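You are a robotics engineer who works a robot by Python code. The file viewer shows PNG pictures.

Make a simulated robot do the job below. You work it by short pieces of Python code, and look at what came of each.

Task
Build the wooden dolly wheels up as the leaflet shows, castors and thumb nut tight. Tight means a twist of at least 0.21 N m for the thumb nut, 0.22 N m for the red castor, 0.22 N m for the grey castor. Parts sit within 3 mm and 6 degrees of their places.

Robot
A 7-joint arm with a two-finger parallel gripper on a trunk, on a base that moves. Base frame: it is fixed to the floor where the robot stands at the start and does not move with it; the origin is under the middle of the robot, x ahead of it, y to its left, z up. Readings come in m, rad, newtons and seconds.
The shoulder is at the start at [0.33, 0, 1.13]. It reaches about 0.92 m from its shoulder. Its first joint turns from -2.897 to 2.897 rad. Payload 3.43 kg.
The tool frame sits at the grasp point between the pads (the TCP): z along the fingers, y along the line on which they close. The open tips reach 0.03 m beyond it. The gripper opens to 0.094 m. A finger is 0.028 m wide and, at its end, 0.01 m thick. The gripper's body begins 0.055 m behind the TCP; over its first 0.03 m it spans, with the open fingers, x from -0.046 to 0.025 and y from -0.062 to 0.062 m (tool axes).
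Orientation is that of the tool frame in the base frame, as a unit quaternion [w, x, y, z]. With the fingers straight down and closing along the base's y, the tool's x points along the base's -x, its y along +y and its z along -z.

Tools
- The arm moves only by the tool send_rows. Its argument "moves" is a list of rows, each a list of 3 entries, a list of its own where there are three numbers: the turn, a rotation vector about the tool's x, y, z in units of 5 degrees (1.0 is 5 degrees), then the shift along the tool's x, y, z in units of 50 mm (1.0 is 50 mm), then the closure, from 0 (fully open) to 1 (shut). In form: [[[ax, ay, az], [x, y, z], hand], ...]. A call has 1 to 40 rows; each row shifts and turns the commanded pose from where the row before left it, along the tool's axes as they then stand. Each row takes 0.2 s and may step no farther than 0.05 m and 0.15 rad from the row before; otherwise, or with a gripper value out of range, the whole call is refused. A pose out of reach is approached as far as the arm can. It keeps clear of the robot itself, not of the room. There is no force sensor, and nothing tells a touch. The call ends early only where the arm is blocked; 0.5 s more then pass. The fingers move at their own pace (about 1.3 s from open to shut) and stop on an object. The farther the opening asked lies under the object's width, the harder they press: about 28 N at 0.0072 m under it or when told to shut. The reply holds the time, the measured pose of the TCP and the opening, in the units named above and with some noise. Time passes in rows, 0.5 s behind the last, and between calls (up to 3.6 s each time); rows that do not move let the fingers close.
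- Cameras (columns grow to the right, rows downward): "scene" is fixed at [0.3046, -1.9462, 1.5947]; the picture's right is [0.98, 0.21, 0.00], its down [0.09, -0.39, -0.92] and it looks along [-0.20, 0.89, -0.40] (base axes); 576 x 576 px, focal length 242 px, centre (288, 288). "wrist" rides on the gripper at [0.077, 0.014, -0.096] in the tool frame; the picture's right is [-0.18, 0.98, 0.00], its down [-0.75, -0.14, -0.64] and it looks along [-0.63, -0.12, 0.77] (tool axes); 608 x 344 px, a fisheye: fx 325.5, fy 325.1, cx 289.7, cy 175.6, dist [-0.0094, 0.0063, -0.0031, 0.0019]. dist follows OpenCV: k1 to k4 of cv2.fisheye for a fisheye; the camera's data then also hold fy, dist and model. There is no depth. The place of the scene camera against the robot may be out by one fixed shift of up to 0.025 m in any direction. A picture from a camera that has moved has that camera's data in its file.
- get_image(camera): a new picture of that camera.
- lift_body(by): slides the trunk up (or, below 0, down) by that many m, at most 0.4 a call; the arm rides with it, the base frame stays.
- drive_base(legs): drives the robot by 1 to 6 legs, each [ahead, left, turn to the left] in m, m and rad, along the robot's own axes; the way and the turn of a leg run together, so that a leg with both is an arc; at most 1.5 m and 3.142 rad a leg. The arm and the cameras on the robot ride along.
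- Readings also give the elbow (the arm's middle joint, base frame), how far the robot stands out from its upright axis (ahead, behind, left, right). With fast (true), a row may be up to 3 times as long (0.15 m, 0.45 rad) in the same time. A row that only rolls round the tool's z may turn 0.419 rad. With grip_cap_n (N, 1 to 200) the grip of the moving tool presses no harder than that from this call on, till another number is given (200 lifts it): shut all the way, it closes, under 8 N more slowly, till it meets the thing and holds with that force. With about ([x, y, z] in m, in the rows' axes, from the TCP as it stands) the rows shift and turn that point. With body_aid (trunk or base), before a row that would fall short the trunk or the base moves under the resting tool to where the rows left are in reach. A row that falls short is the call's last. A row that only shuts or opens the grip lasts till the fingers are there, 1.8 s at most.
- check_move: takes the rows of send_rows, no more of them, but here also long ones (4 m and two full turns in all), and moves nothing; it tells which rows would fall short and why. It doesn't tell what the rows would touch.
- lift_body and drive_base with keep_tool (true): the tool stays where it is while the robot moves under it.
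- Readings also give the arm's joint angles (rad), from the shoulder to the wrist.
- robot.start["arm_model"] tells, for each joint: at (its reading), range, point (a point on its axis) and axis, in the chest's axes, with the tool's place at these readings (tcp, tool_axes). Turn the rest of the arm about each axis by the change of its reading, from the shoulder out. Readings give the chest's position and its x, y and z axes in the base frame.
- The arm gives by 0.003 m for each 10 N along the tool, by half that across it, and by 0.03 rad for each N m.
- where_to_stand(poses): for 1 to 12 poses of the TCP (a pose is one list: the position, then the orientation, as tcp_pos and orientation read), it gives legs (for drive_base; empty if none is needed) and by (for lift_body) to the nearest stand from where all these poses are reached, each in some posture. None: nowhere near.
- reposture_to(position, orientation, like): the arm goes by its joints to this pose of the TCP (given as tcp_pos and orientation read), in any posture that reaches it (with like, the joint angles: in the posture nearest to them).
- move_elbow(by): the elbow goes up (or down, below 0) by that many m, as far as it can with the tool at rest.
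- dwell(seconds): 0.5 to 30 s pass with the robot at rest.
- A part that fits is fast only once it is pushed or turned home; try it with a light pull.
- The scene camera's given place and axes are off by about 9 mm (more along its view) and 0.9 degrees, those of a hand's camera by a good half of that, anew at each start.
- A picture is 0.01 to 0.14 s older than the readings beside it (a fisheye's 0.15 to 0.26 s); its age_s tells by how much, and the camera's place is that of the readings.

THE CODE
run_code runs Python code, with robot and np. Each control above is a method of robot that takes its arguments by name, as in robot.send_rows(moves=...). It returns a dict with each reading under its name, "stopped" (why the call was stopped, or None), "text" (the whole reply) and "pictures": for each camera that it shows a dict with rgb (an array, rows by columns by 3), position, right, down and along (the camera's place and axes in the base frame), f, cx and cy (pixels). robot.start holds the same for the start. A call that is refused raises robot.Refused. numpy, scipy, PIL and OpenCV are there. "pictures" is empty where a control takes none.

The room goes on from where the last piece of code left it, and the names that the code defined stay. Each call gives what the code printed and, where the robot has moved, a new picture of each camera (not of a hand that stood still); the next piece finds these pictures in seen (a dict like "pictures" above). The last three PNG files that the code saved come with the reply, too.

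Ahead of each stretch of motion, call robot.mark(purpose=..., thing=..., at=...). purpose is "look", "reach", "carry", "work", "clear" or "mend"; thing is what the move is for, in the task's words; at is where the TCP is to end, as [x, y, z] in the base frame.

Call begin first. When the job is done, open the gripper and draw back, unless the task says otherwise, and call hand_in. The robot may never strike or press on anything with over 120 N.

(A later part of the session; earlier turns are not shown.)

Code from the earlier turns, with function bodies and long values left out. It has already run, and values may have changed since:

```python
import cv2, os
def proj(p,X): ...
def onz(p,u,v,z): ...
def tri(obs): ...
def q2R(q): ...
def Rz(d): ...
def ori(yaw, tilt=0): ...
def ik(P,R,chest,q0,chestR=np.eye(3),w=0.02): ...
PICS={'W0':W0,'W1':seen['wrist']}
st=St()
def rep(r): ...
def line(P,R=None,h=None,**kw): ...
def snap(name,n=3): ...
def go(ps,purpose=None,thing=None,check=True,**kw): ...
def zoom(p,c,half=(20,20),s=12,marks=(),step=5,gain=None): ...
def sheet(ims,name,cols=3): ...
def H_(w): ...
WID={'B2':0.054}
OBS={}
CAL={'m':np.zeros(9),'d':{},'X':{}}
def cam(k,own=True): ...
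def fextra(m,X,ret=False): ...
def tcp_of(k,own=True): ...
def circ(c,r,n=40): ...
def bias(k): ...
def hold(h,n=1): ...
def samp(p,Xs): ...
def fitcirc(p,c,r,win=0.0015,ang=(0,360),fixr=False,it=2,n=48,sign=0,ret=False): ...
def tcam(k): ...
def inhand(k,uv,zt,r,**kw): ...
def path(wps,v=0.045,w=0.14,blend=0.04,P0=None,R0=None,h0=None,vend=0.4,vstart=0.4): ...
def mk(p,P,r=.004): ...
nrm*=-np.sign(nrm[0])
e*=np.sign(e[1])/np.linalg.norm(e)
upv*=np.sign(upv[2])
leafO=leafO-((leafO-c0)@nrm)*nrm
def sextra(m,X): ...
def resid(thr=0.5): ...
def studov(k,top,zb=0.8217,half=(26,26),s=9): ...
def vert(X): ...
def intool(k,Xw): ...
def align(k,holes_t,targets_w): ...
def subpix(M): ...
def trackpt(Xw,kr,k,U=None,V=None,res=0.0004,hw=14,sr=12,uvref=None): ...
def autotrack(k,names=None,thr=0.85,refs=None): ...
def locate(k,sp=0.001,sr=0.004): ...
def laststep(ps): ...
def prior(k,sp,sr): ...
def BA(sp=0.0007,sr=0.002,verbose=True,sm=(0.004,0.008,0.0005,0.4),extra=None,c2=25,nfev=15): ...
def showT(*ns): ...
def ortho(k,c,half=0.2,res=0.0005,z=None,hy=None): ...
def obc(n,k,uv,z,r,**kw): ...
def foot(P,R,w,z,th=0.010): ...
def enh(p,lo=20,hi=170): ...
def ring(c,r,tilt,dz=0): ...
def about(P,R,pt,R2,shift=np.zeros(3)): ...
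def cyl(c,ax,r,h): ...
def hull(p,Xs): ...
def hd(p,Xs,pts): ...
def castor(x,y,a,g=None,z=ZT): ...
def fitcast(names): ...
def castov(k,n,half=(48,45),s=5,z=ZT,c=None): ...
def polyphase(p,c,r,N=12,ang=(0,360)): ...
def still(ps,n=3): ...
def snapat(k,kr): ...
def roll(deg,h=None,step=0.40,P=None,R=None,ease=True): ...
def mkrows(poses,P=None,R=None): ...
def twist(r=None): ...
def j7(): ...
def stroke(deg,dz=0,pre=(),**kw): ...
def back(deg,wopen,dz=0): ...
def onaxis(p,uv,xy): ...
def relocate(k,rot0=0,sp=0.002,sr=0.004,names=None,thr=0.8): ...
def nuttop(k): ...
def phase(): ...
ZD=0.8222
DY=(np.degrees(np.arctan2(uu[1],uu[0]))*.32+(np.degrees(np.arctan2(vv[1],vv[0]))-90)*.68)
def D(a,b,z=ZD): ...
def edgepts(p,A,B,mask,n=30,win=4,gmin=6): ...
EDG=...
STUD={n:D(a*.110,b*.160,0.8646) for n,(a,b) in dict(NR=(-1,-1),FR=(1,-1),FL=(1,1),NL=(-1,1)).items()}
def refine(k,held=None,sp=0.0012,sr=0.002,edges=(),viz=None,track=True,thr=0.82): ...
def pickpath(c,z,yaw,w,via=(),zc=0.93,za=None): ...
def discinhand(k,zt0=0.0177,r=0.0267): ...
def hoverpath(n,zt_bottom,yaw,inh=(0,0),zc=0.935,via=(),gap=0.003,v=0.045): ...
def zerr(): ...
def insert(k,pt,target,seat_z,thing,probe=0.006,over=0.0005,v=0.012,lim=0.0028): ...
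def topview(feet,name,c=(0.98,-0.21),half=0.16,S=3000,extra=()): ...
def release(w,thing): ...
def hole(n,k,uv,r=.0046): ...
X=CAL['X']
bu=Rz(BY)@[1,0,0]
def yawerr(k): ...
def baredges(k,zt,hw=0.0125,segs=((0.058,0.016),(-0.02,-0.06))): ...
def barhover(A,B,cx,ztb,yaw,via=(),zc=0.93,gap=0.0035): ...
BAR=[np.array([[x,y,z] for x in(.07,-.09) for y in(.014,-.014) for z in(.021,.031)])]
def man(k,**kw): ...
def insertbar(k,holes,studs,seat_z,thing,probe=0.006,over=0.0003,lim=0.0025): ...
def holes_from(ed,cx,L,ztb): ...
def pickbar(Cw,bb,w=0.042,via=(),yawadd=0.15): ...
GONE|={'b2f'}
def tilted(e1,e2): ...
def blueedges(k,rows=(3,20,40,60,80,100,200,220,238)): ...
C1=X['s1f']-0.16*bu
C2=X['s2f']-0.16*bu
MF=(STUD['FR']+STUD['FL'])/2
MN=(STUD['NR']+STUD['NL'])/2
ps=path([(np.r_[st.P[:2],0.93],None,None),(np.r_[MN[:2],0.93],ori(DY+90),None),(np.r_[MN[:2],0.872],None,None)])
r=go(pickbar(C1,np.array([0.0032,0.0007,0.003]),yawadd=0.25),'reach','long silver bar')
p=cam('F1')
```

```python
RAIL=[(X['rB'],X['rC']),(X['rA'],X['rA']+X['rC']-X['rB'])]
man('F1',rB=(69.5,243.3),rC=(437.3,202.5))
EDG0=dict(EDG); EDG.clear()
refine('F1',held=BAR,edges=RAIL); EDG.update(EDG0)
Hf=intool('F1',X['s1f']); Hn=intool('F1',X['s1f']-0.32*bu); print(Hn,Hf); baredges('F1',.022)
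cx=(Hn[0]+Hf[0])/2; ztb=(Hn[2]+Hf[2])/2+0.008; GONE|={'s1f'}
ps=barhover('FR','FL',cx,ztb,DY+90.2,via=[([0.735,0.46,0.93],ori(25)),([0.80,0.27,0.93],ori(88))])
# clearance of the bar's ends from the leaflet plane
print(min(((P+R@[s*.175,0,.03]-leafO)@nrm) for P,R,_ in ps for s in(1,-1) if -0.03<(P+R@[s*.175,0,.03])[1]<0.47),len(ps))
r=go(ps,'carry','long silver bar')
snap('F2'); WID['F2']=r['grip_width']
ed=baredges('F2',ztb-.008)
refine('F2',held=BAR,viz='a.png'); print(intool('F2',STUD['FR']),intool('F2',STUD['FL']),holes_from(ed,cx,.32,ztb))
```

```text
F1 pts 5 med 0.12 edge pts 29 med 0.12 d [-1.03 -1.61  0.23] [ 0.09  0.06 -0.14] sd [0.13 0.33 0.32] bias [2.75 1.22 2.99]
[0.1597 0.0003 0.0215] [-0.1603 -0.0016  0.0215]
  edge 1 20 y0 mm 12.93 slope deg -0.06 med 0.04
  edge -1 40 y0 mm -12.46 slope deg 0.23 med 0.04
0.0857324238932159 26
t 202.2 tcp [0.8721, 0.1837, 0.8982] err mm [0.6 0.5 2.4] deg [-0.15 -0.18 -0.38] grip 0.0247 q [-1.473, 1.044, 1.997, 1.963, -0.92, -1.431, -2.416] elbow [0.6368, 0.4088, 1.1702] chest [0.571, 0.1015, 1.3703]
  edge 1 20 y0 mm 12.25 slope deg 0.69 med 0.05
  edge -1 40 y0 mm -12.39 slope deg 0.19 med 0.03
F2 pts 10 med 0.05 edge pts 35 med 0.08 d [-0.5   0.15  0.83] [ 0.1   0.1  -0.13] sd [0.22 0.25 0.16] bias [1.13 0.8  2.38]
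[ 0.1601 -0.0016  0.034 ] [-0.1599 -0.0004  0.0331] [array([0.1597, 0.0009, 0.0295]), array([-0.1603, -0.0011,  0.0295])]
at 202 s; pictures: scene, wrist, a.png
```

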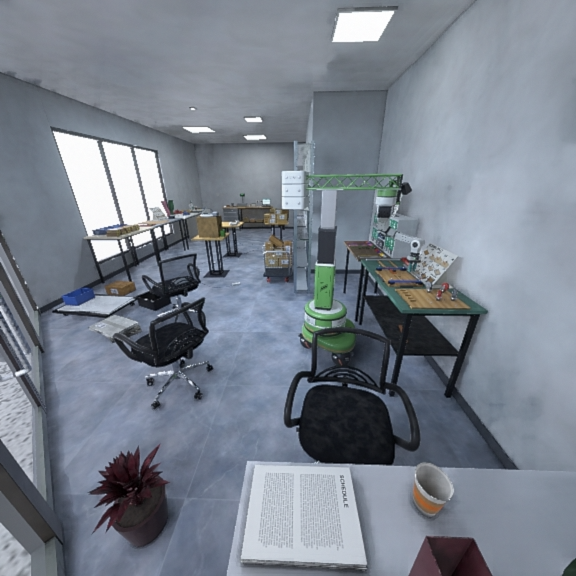

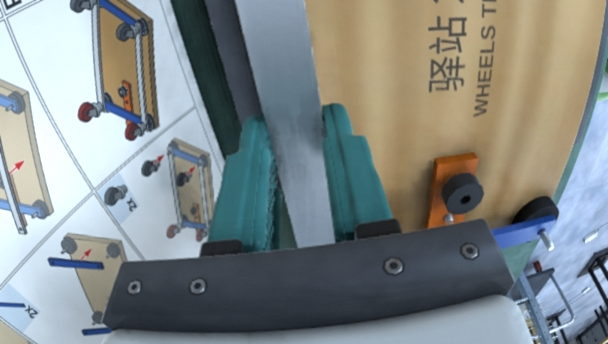

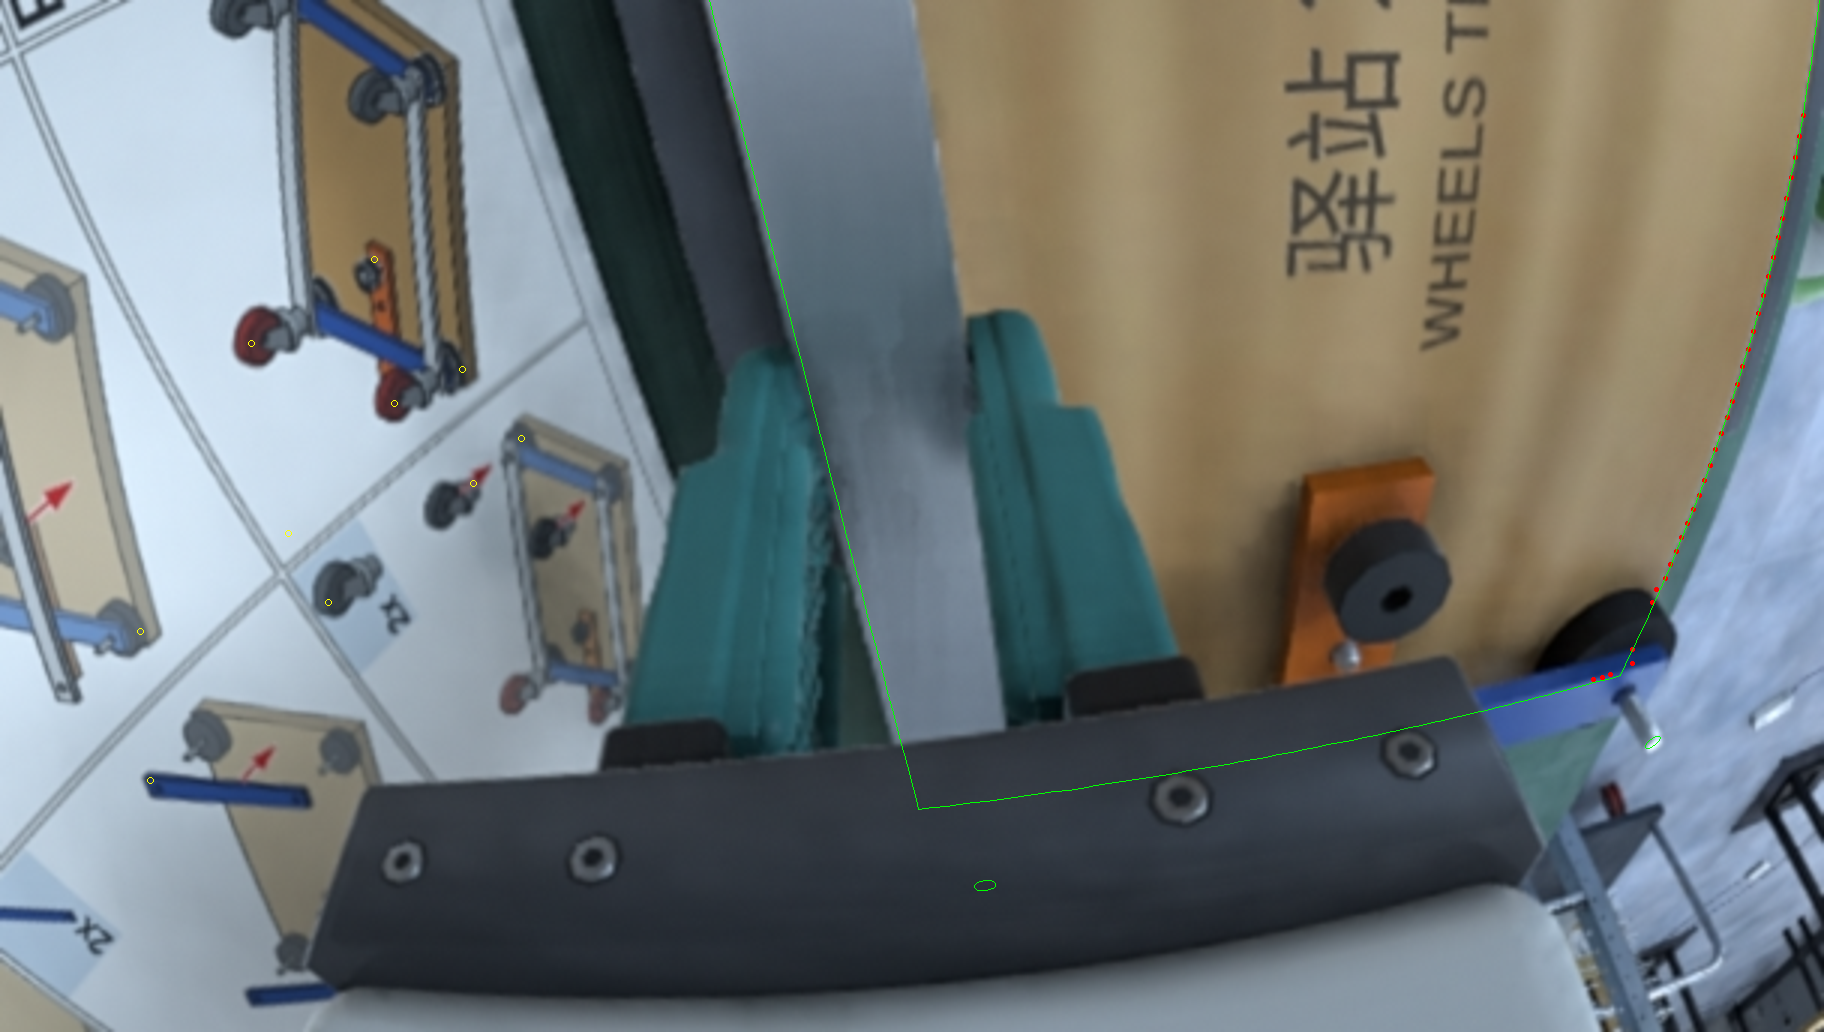

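```python
def autotrack(k,names=None,thr=0.85,refs=None):
    got=[]; p=cam(k)
    for n,Xw in CAL['X'].items():
        if n in GONE or (names is not None and not any(n.startswith(s) for s in names)): continue
        uv=proj(p,Xw)[0]
        if not(5<uv[0]<603 and 5<uv[1]<340) or (Xw-p['position'])@p['along']<0: continue
        v=lambda q:(Xw-q['position'])/np.linalg.norm(Xw-q['position'])
        cand=[kr for kr in OBS[n] if kr!=k and (refs is None or kr in refs)]
        if not cand: continue
        kr=max(cand,key=lambda kr:v(PICS[kr])@v(p))
        if n.startswith('leaf'): o=trackpt(Xw,kr,k,e,upv,0.001,14,8,OBS[n][kr])
        elif n.startswith('deck'): kr='C4' if 'C4' in cand else kr; o=trackpt(Xw,kr,k,res=0.0005,hw=12,sr=10,uvref=OBS[n][kr])
        elif v(PICS[kr])@v(p)>np.cos(np.radians(14)): o=trackpt(Xw,kr,k,uvref=OBS[n][kr])
        else: o=None
        if o and o[1]>thr and o[2]<12: OBS[n][k]=o[0]; got.append(n)
    return got
refine('F2',held=BAR); print(intool('F2',STUD['FR']),intool('F2',STUD['FL']))
H2=[np.array([cx+s*.16,0.00012+np.radians(.18)*s*.16,ztb]) for s in(1,-1)]
insertbar('F2',H2,('FR','FL'),ZD+.022,'long silver bar',probe=0.007)
snap('F3'); WID['F3']=0.0247; ed2=baredges('F3',ztb-.008)
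```

```text
F2 pts 21 med 0.05 edge pts 36 med 0.09 d [-0.38  0.01  0.71] [ 0.09  0.09 -0.01] sd [0.14 0.12 0.09] bias [1.25 0.66 2.27]
[ 0.1599 -0.0012  0.0339] [-0.1601 -0.0006  0.033 ]
shift [ 1.04 -0.05 -3.97] yaw 0.28
t 203.7 tcp [0.8728, 0.185, 0.8855] err mm [0.2 1.9 0.7] deg [-0.31 -0.19 -0.09] grip 0.0247 q [-1.471, 1.026, 2.007, 1.937, -0.904, -1.415, -2.41] elbow [0.6364, 0.4056, 1.1661] chest [0.571, 0.1015, 1.3703]
load mm -1.7
  edge 1 20 y0 mm 12.35 slope deg 0.66 med 0.1
  edge -1 40 y0 mm -12.49 slope deg 0.3 med 0.09
at 204 s; pictures: scene, wrist
```

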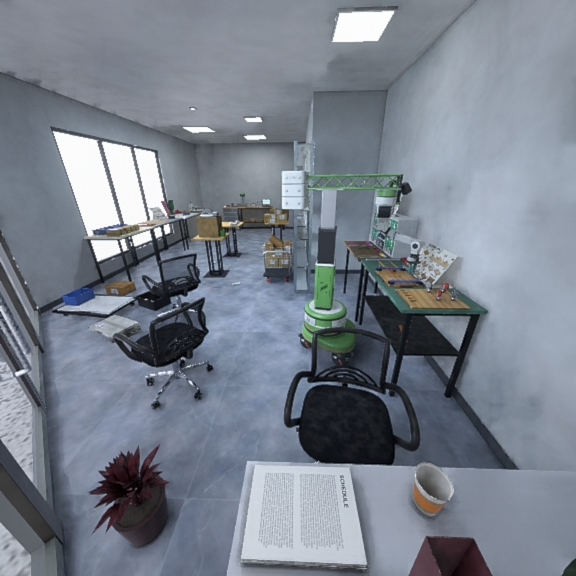

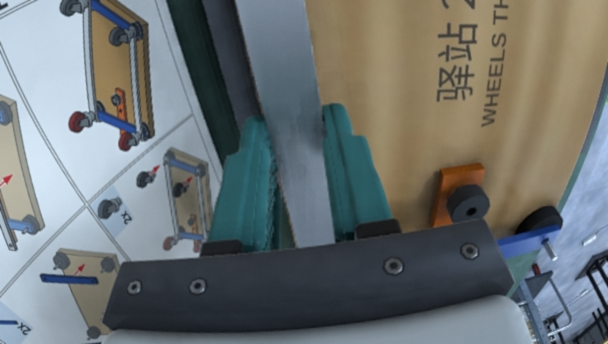

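```python
r=go(still(line(st.bar[0],v=0.007),2),'carry','long silver bar',check=False); print('load',zerr()-st.bar[1])
snap('F4'); WID['F4']=0.0247; ed2=baredges('F4',ztb-.008)
```

```text
t 205.0 tcp [0.8726, 0.1834, 0.8727] err mm [0.  0.3 1.6] deg [-0.25  0.06 -0.25] grip 0.0247 q [-1.473, 1.011, 2.021, 1.904, -0.888, -1.393, -2.393] elbow [0.6343, 0.4041, 1.1595] chest [0.571, 0.1015, 1.3703]
load -0.0007664993549782451
  edge 1 20 y0 mm 12.88 slope deg 0.09 med 0.05
  edge -1 40 y0 mm -12.36 slope deg 0.22 med 0.04
at 205 s; pictures: scene, wrist
```

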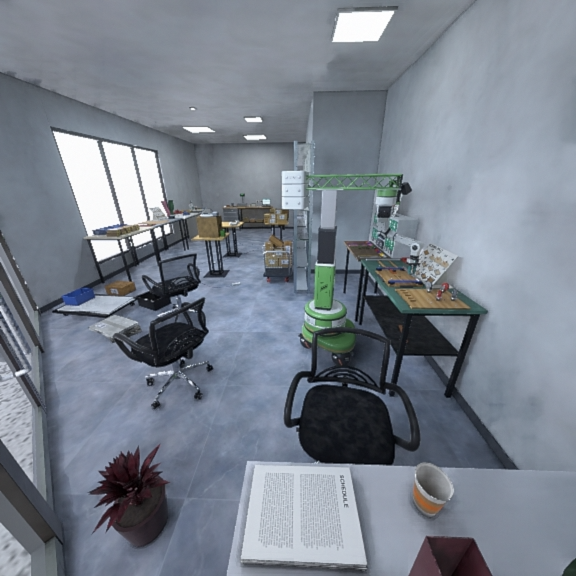

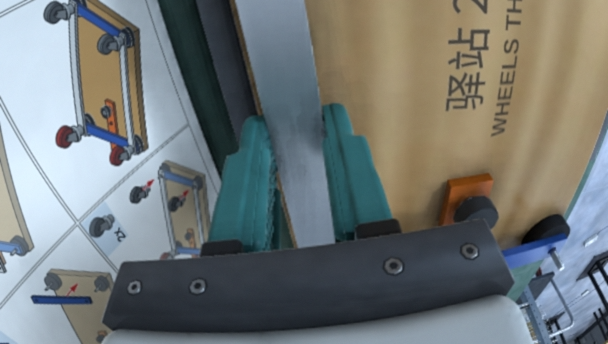

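```python
release(0.042,'long silver bar')
r=go(pickbar(C2,np.array([0.0028,0.0012,0.003]),yawadd=0.1,via=[([0.76,0.50,0.92],ori(25))]),'reach','long silver bar')
snap('F5'); WID['F5']=r['grip_width']; CAL['d']['F5']=np.zeros(6)
EDG.clear(); refine('F5',held=BAR,edges=RAIL); EDG.update(EDG0)
p=cam('F5'); sheet([zoom(p,np.clip(proj(p,X[n])[0],12,[595,331]),(12,12),11,[proj(p,X[n])[0]]) for n in('rB','rC')],'a.png',4)
```

```text
t 211.3 tcp [0.7075, 0.6727, 0.8417] err mm [1.6 1.9 2.8] deg [-0.1  -0.13 -0.22] grip 0.0242 q [-1.747, 1.192, 2.005, 0.632, -1.688, -1.011, 0.855] elbow [0.5458, 0.4394, 1.22] chest [0.5715, 0.1005, 1.3689]
F5 pts 3 med 0.09 edge pts 31 med 0.11 d [-0.81  0.07  1.14] [0.01 0.   0.02] sd [0.23 0.77 0.51] bias [2.86 1.05 3.72]
at 211 s; pictures: scene, wrist, a.png
```

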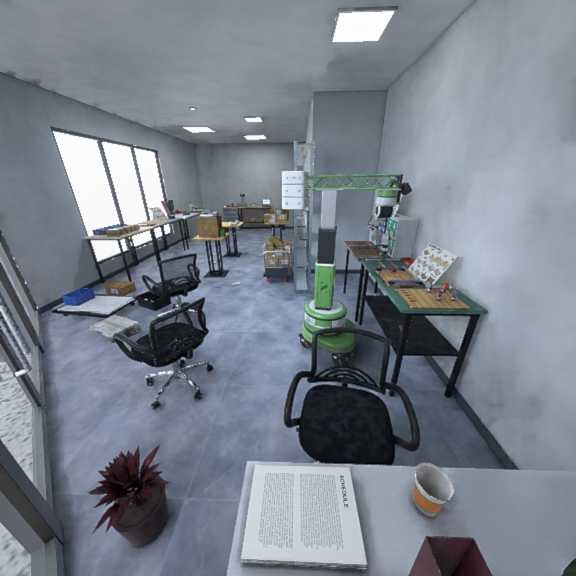

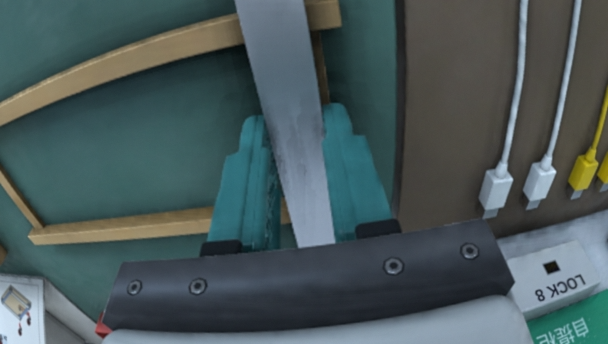

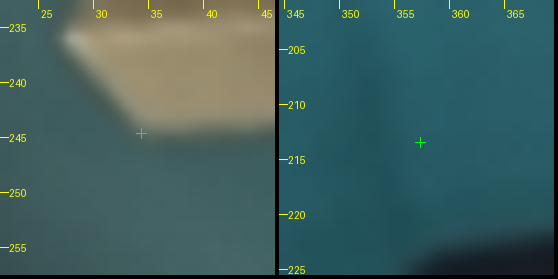

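```python
man('F5',rB=(34.4,244.6)); EDG.clear(); refine('F5',held=BAR,edges=RAIL); EDG.update(EDG0)
Hf=intool('F5',X['s2f']); Hn=intool('F5',X['s2f']-0.32*bu); print(Hn,Hf); baredges('F5',.022)
cx=(Hn[0]+Hf[0])/2; ztb=(Hn[2]+Hf[2])/2+0.008; GONE|={'s2f'}
r=go(line(st.P+[0,-0.01,0.09],v=0.035),'carry','long silver bar')
rb=r; d0=np.array(r['tcp_pos'])-st.P; R0err=q2R(r['orientation'])@st.R.T
robot.mark(purpose='carry',thing='long silver bar',at=(st.P+[-0.052,-0.14,0]).round(3).tolist())
r=robot.drive_base(legs=[[-0.052,-0.14,0.0]]); print(r['text']); st.last=r
st.P=np.array(r['tcp_pos'])-d0; st.R=Rz(np.degrees(r['robot x, y, heading'][2]-rb['robot x, y, heading'][2]))@st.R; rep(r)
```

```text
F5 pts 4 med 0.06 edge pts 31 med 0.1 d [-0.81  0.06  1.15] [0.01 0.   0.02] sd [0.23 0.68 0.5 ] bias [2.86 1.03 3.73]
[0.16   0.0003 0.0219] [-0.16    0.      0.0223]
  edge 1 20 y0 mm 12.7 slope deg -0.02 med 0.02
  edge -1 40 y0 mm -12.41 slope deg -0.0 med 0.03
t 212.8 tcp [0.7072, 0.6615, 0.932] err mm [1.3 0.7 3.1] deg [-0.1  -0.13 -0.22] grip 0.0242 q [-1.866, 1.407, 2.065, 0.993, -1.709, -1.068, 0.658] elbow [0.4975, 0.4579, 1.293] chest [0.5725, 0.1009, 1.3681]
clock: 214.5
tcp_pos: [0.6552, 0.5231, 0.9318]
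orientation: [0.001, -0.105, 0.994, 0.0]
grip_width: 0.0242
joint angles: [-1.866, 1.407, 2.065, 0.995, -1.709, -1.068, 0.658]
elbow: [0.4494, 0.3205, 1.2902]
trunk travel left (down, up): [-0.564, 0.046]
robot x, y, heading: [0.191, -0.0381, 0.002]
stands out: [0.549, 0.45, 0.659, 0.336]
chest position: [0.5205, -0.0376, 1.3678]
chest axes: [[1.0, 0.0012, -0.0001], [-0.0012, 1.0, -0.0003], [0.0001, 0.0003, 1.0]]
t 214.5 tcp [0.6552, 0.5231, 0.9318] err mm [1.3 0.7 3.1] deg [ 0.01 -0.11 -0.2 ] grip 0.0242 q [-1.866, 1.407, 2.065, 0.995, -1.709, -1.068, 0.658] elbow [0.4494, 0.3205, 1.2902] chest [0.5205, -0.0376, 1.3678]
at 215 s; pictures: scene, wrist
```

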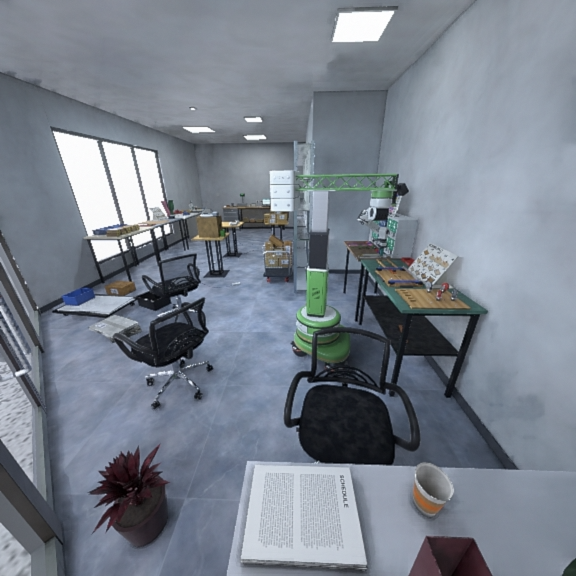

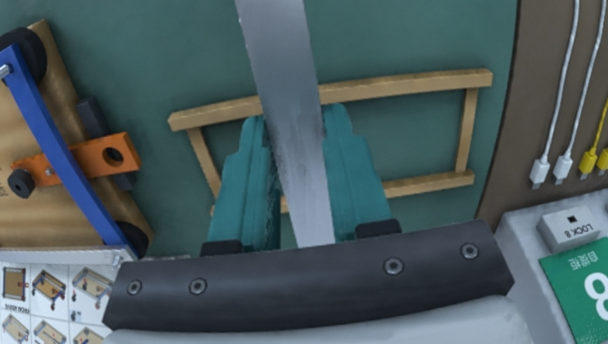

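```python
R=ori(DY-90+0.1); b0=np.array([0.002,0.0008,0.002]); T=MN-R@np.r_[cx,0,ztb]+[0,0,.0035]-b0
ps=still(path([(np.r_[T[:2],0.93],R,None),(T+[0,0,0.008],R,None)],blend=0.02,v=0.04,w=0.11)+[(T+[0,0,.002],R,1.0),(T,R,1.0)])
r=go(ps,'carry','long silver bar')
snap('F6'); WID['F6']=r['grip_width']
ed=baredges('F6',ztb-.008)
refine('F6',held=BAR,viz='a.png',sp=0.002); print(intool('F6',STUD['NL']),intool('F6',STUD['NR']))
```

```text
t 219.6 tcp [0.6559, 0.1405, 0.9006] err mm [ 0.2 -0.5  4.4] deg [-0.16 -0.02  0.04] grip 0.0242 q [-1.826, 1.445, 2.391, 2.178, -0.92, -1.018, 0.78] elbow [0.4534, 0.323, 1.3] chest [0.5216, -0.0378, 1.3701]
  edge 1 20 y0 mm 12.66 slope deg -0.02 med 0.03
  edge -1 40 y0 mm -12.59 slope deg 0.1 med 0.02
F6 pts 15 med 0.24 edge pts 36 med 0.61 d [2.62 0.49 0.08] [-0.99  0.99 -0.54] sd [0.24 0.42 0.79] bias [3.78 0.21 4.47]
[ 0.1615 -0.0021  0.0335] [-0.1584  0.0003  0.0386]
at 220 s; pictures: scene, wrist, a.png
```

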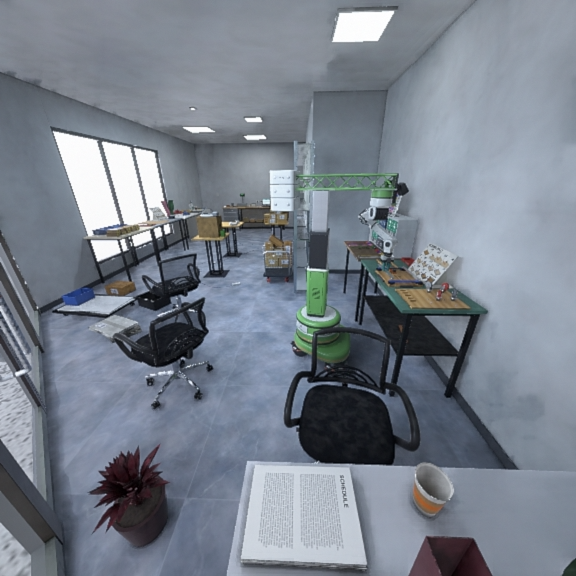

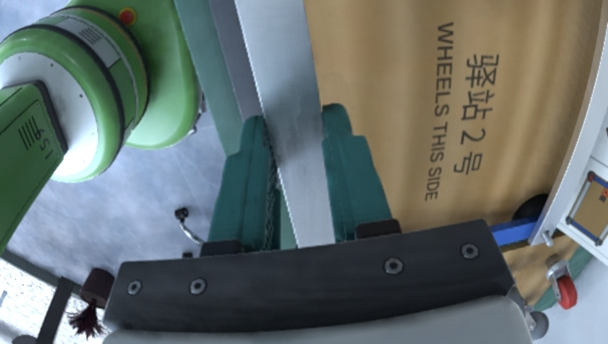

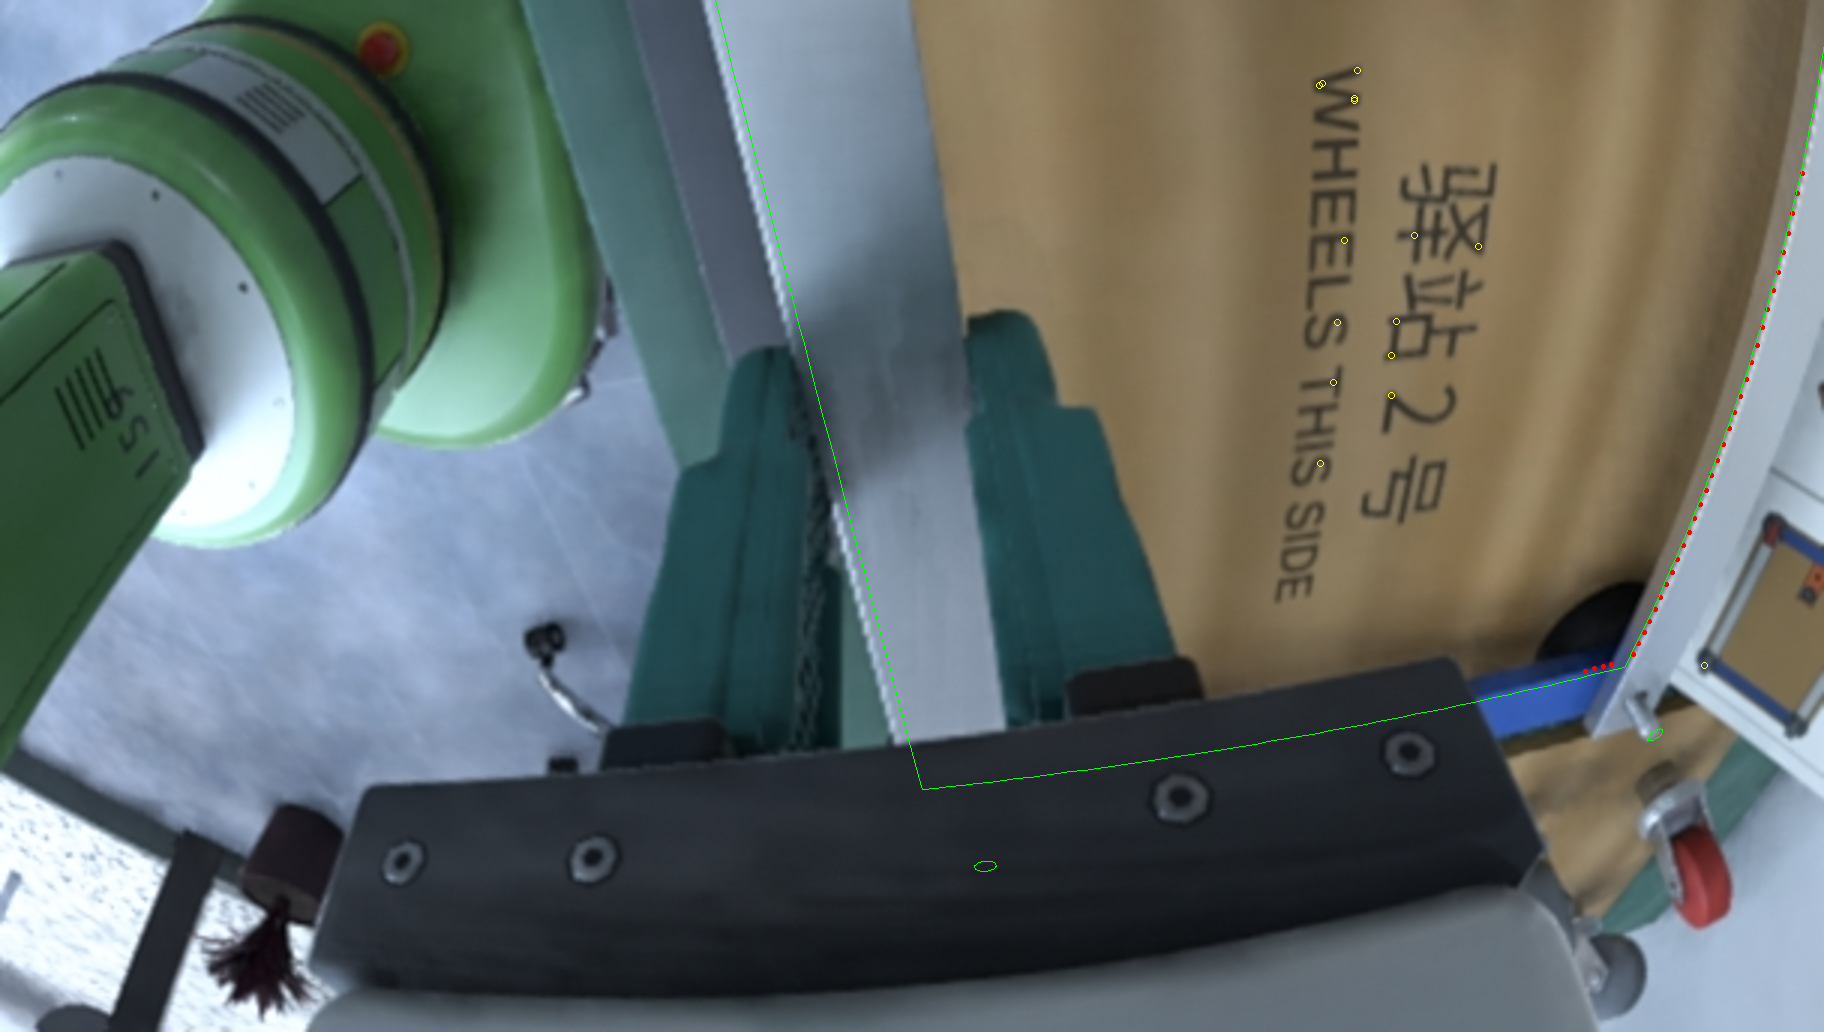

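```python
EDG.clear()
refine('F6',held=BAR,sp=0.002); print(intool('F6',STUD['NL']),intool('F6',STUD['NR']))
p=cam('F6'); sheet([zoom(p,proj(p,STUD['FR'])[0],(14,16),14,mk(p,STUD['FR'],.003)+mk(p,np.r_[STUD['FR'][:2],.8522],.0046))],'a.png')
```

```text
F6 pts 15 med 0.05 edge pts 0 med - d [ 0.21 -0.93  0.22] [-0.01 -0.02 -0.05] sd [0.27 0.23 0.51] bias [ 1.38 -1.2   4.62]
[0.162  0.0011 0.0358] [-0.158   0.0008  0.0366]
at 220 s; pictures: a.png
```

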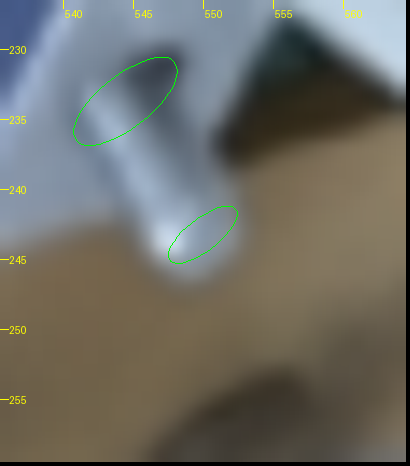

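```python
H2=[np.array([cx+s*.16,0.00012+np.radians(.03)*s*.16,ztb]) for s in(1,-1)]
insertbar('F6',H2,('NL','NR'),ZD+.022,'long silver bar',probe=0.007)
snap('F7'); WID['F7']=0.0242; ed2=baredges('F7',ztb-.008)
if tilted(ed,ed2)<0.25 and zerr()-st.bar[1]<0.002:
    r=go(still(line(st.bar[0],v=0.007),2),'carry','long silver bar',check=False); print('load',zerr()-st.bar[1])
    snap('F8'); WID['F8']=0.0242; baredges('F8',ztb-.008)
```

```text
shift [ 0.48  2.06 -6.12] yaw -0.03
t 221.1 tcp [0.6565, 0.1421, 0.8863] err mm [ 0.3 -1.   3.2] deg [-0.16 -0.02  0.07] grip 0.0242 q [-1.819, 1.421, 2.407, 2.142, -0.906, -1.002, 0.789] elbow [0.4558, 0.3205, 1.2865] chest [0.5216, -0.0378, 1.37]
load mm -1.3
  edge 1 20 y0 mm 12.68 slope deg -0.14 med 0.05
  edge -1 40 y0 mm -12.9 slope deg 0.24 med 0.05
t 222.4 tcp [0.6558, 0.1445, 0.8736] err mm [-0.4  1.4  4.2] deg [-0.09  0.07  0.07] grip 0.0242 q [-1.813, 1.396, 2.426, 2.108, -0.888, -0.988, 0.794] elbow [0.4561, 0.3154, 1.281] chest [0.5216, -0.0378, 1.3701]
load -0.00028177481426994166
  edge 1 20 y0 mm 13.01 slope deg -0.42 med 0.05
  edge -1 40 y0 mm -12.56 slope deg 0.08 med 0.02
at 222 s; pictures: scene, wrist
```

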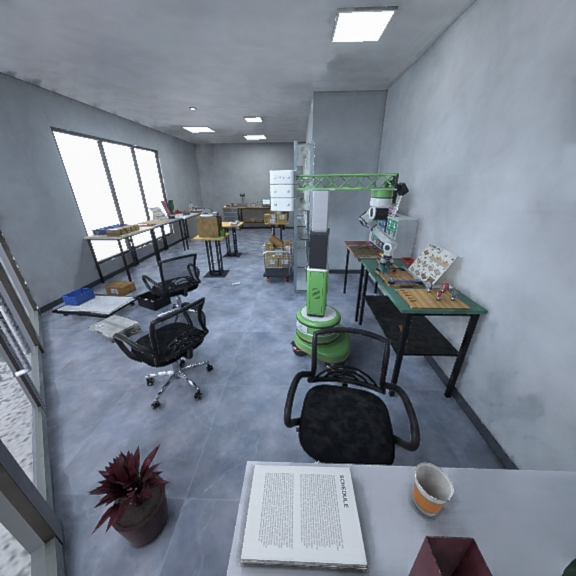

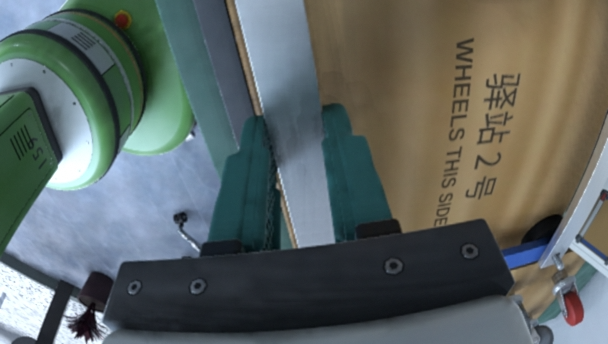

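```python
release(0.042,'long silver bar')
b0=np.array([0.0008,0.0,0.0036]); ZC=0.8094+0.0297
def washerpath(n,yaw,via=(),zc=0.94,over=0.0012):
    R=ori(yaw); G=np.r_[X[n][:2],ZC-over]-b0; h=H_(0.026)
    return still(path([(np.r_[st.P[:2],zc],None,st.h)]+[(P,Rv,h) for P,Rv in via]+[(np.r_[G[:2],zc],R,h),(G+[0,0,0.012],R,h)],blend=0.03,vend=0.5)+[(G+[0,0,0.004],R,h),(G+[0,0,0.001],R,h),(G,R,h)])
def washercheck(k,zt=0.028):
    tp=tcam(k); a=tp['rgb'].astype(float); b=cv2.GaussianBlur(a[...,2]-a[...,0],(0,0),1)
    best=None
    for u in range(284,312):
        for v in range(122,156):
            t=np.linspace(0,2*np.pi,24,endpoint=False); s=b[(v+10.5*np.sin(t)).round().astype(int),(u+12.5*np.cos(t)).round().astype(int)].mean()-b[v-2:v+3,u-3:u+4].mean()
            if best is None or s>best[0]: best=(s,u,v)
    o=inhand(k,best[1:],zt,.008,win=.0018,it=3); print('washer',o[0],'dia',round(o[1]*2e3,2),'zerr',round(zerr()*1e3,1),'pic bias',(bias(k)*1e3).round(1))
    sheet([zoom(enh(tp,10,180),(297,137),(36,30),9,[proj(tp,circ(o[0],o[1]))])],'a.png'); return o
r=go(washerpath('w2',DY,zc=0.93),'reach','washer')
snap('G1'); WID['G1']=0.026; o=washercheck('G1')
```

```text
t 227.9 tcp [0.896, -0.2395, 0.8376] err mm [-2.8 -0.   3.3] deg [ 0.14 -0.22 -0.14] grip 0.0253 q [-0.55, 0.639, 1.487, 1.515, -0.635, -1.574, -1.11] elbow [0.732, 0.0476, 1.0728] chest [0.5207, -0.0374, 1.3684]
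washer [-0.001   0.0013  0.028 ] dia 15.98 zerr 3.3 pic bias [ 0.3 -0.7  4.2]
at 228 s; pictures: scene, wrist, a.png
```

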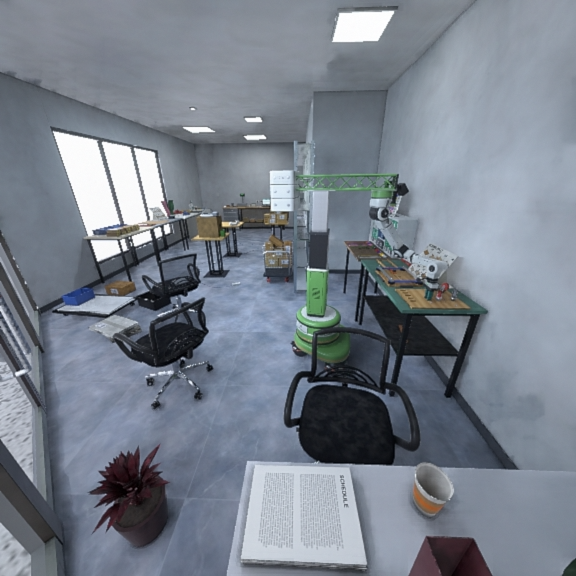

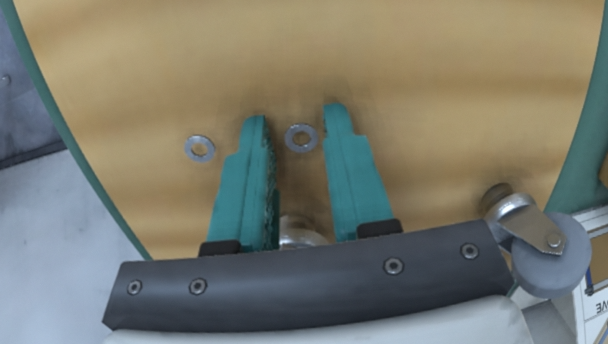

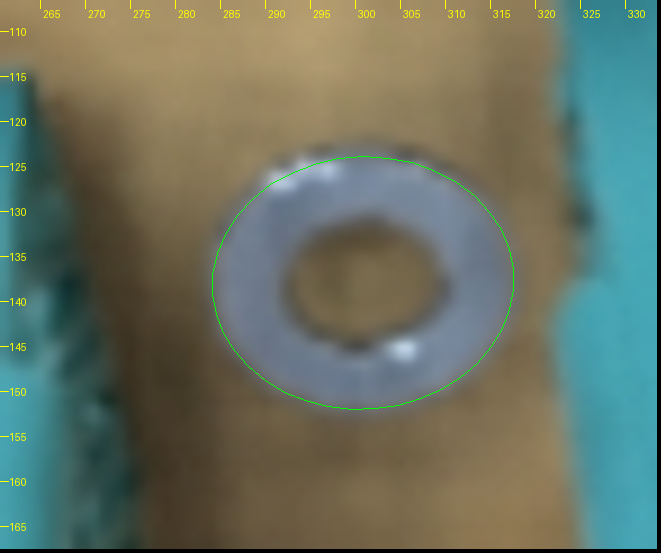

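```python
P1=st.P+st.R@[0,0.0008,0.0004]
r=go([(P1,st.R,st.h),(P1,st.R,1.0)],'reach','washer',check=False,grip_cap_n=22)
snap('G2',2); WID['G2']=0.016
def washerhole(k,uv=(298.5,138),zt=0.0289):
    tp=tcam(k); o=inhand(k,uv,zt,.0041,win=.0025,it=4); return o
print(washerhole('G2'))
if 0.013<r['grip_width']<0.017:
    GONE|={'w2'}; wh=washerhole('G2')[0]
    r=go(hoverpath('NR',0.0297,DY,inh=wh[:2],zc=0.93,gap=0.0035),'carry','washer')
    snap('G3',4); WID['G3']=0.016; refine('G3',sp=0.002,viz='b.png'); print(intool('G3',STUD['NR']))
    tp=tcam('G3'); p=cam('G3')
    sheet([zoom(enh(tcam('G2'),10,180),(298,134),(22,24),13),zoom(enh(tp,10,200),(298,134),(22,24),13),zoom(enh(p,10,200),(298,134),(22,24),13,mk(p,STUD['NR'],.003))],'a.png')
```

```text
t 229.2 tcp [0.8973, -0.2387, 0.8397] err mm [-1.4 -0.   5.8] deg [ 0.01 -0.11 -0.14] grip 0.0142 q [-0.553, 0.639, 1.489, 1.517, -0.635, -1.576, -1.107] elbow [0.7293, 0.0485, 1.0744] chest [0.5207, -0.0372, 1.3684]
(array([-0.0009,  0.0002,  0.0289]), np.float64(0.004117679782935226), 0.07497035103520974)
t 232.5 tcp [0.6861, -0.0166, 0.8979] err mm [-0.6 -1.   3.7] deg [ 0.01 -0.11 -0.14] grip 0.0142 q [-1.621, 1.054, 2.327, 2.325, -0.688, -1.475, -1.147] elbow [0.5303, 0.2722, 1.1624] chest [0.5214, -0.0373, 1.3695]
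G3 pts 17 med 0.05 edge pts 0 med - d [-0.3  -1.65  0.42] [ 0.02 -0.    0.03] sd [0.47 0.43 0.67] bias [ 1.08 -0.9   3.77]
[-0.0008  0.0011  0.0334]
at 233 s; pictures: scene, wrist, b.png, a.png
```

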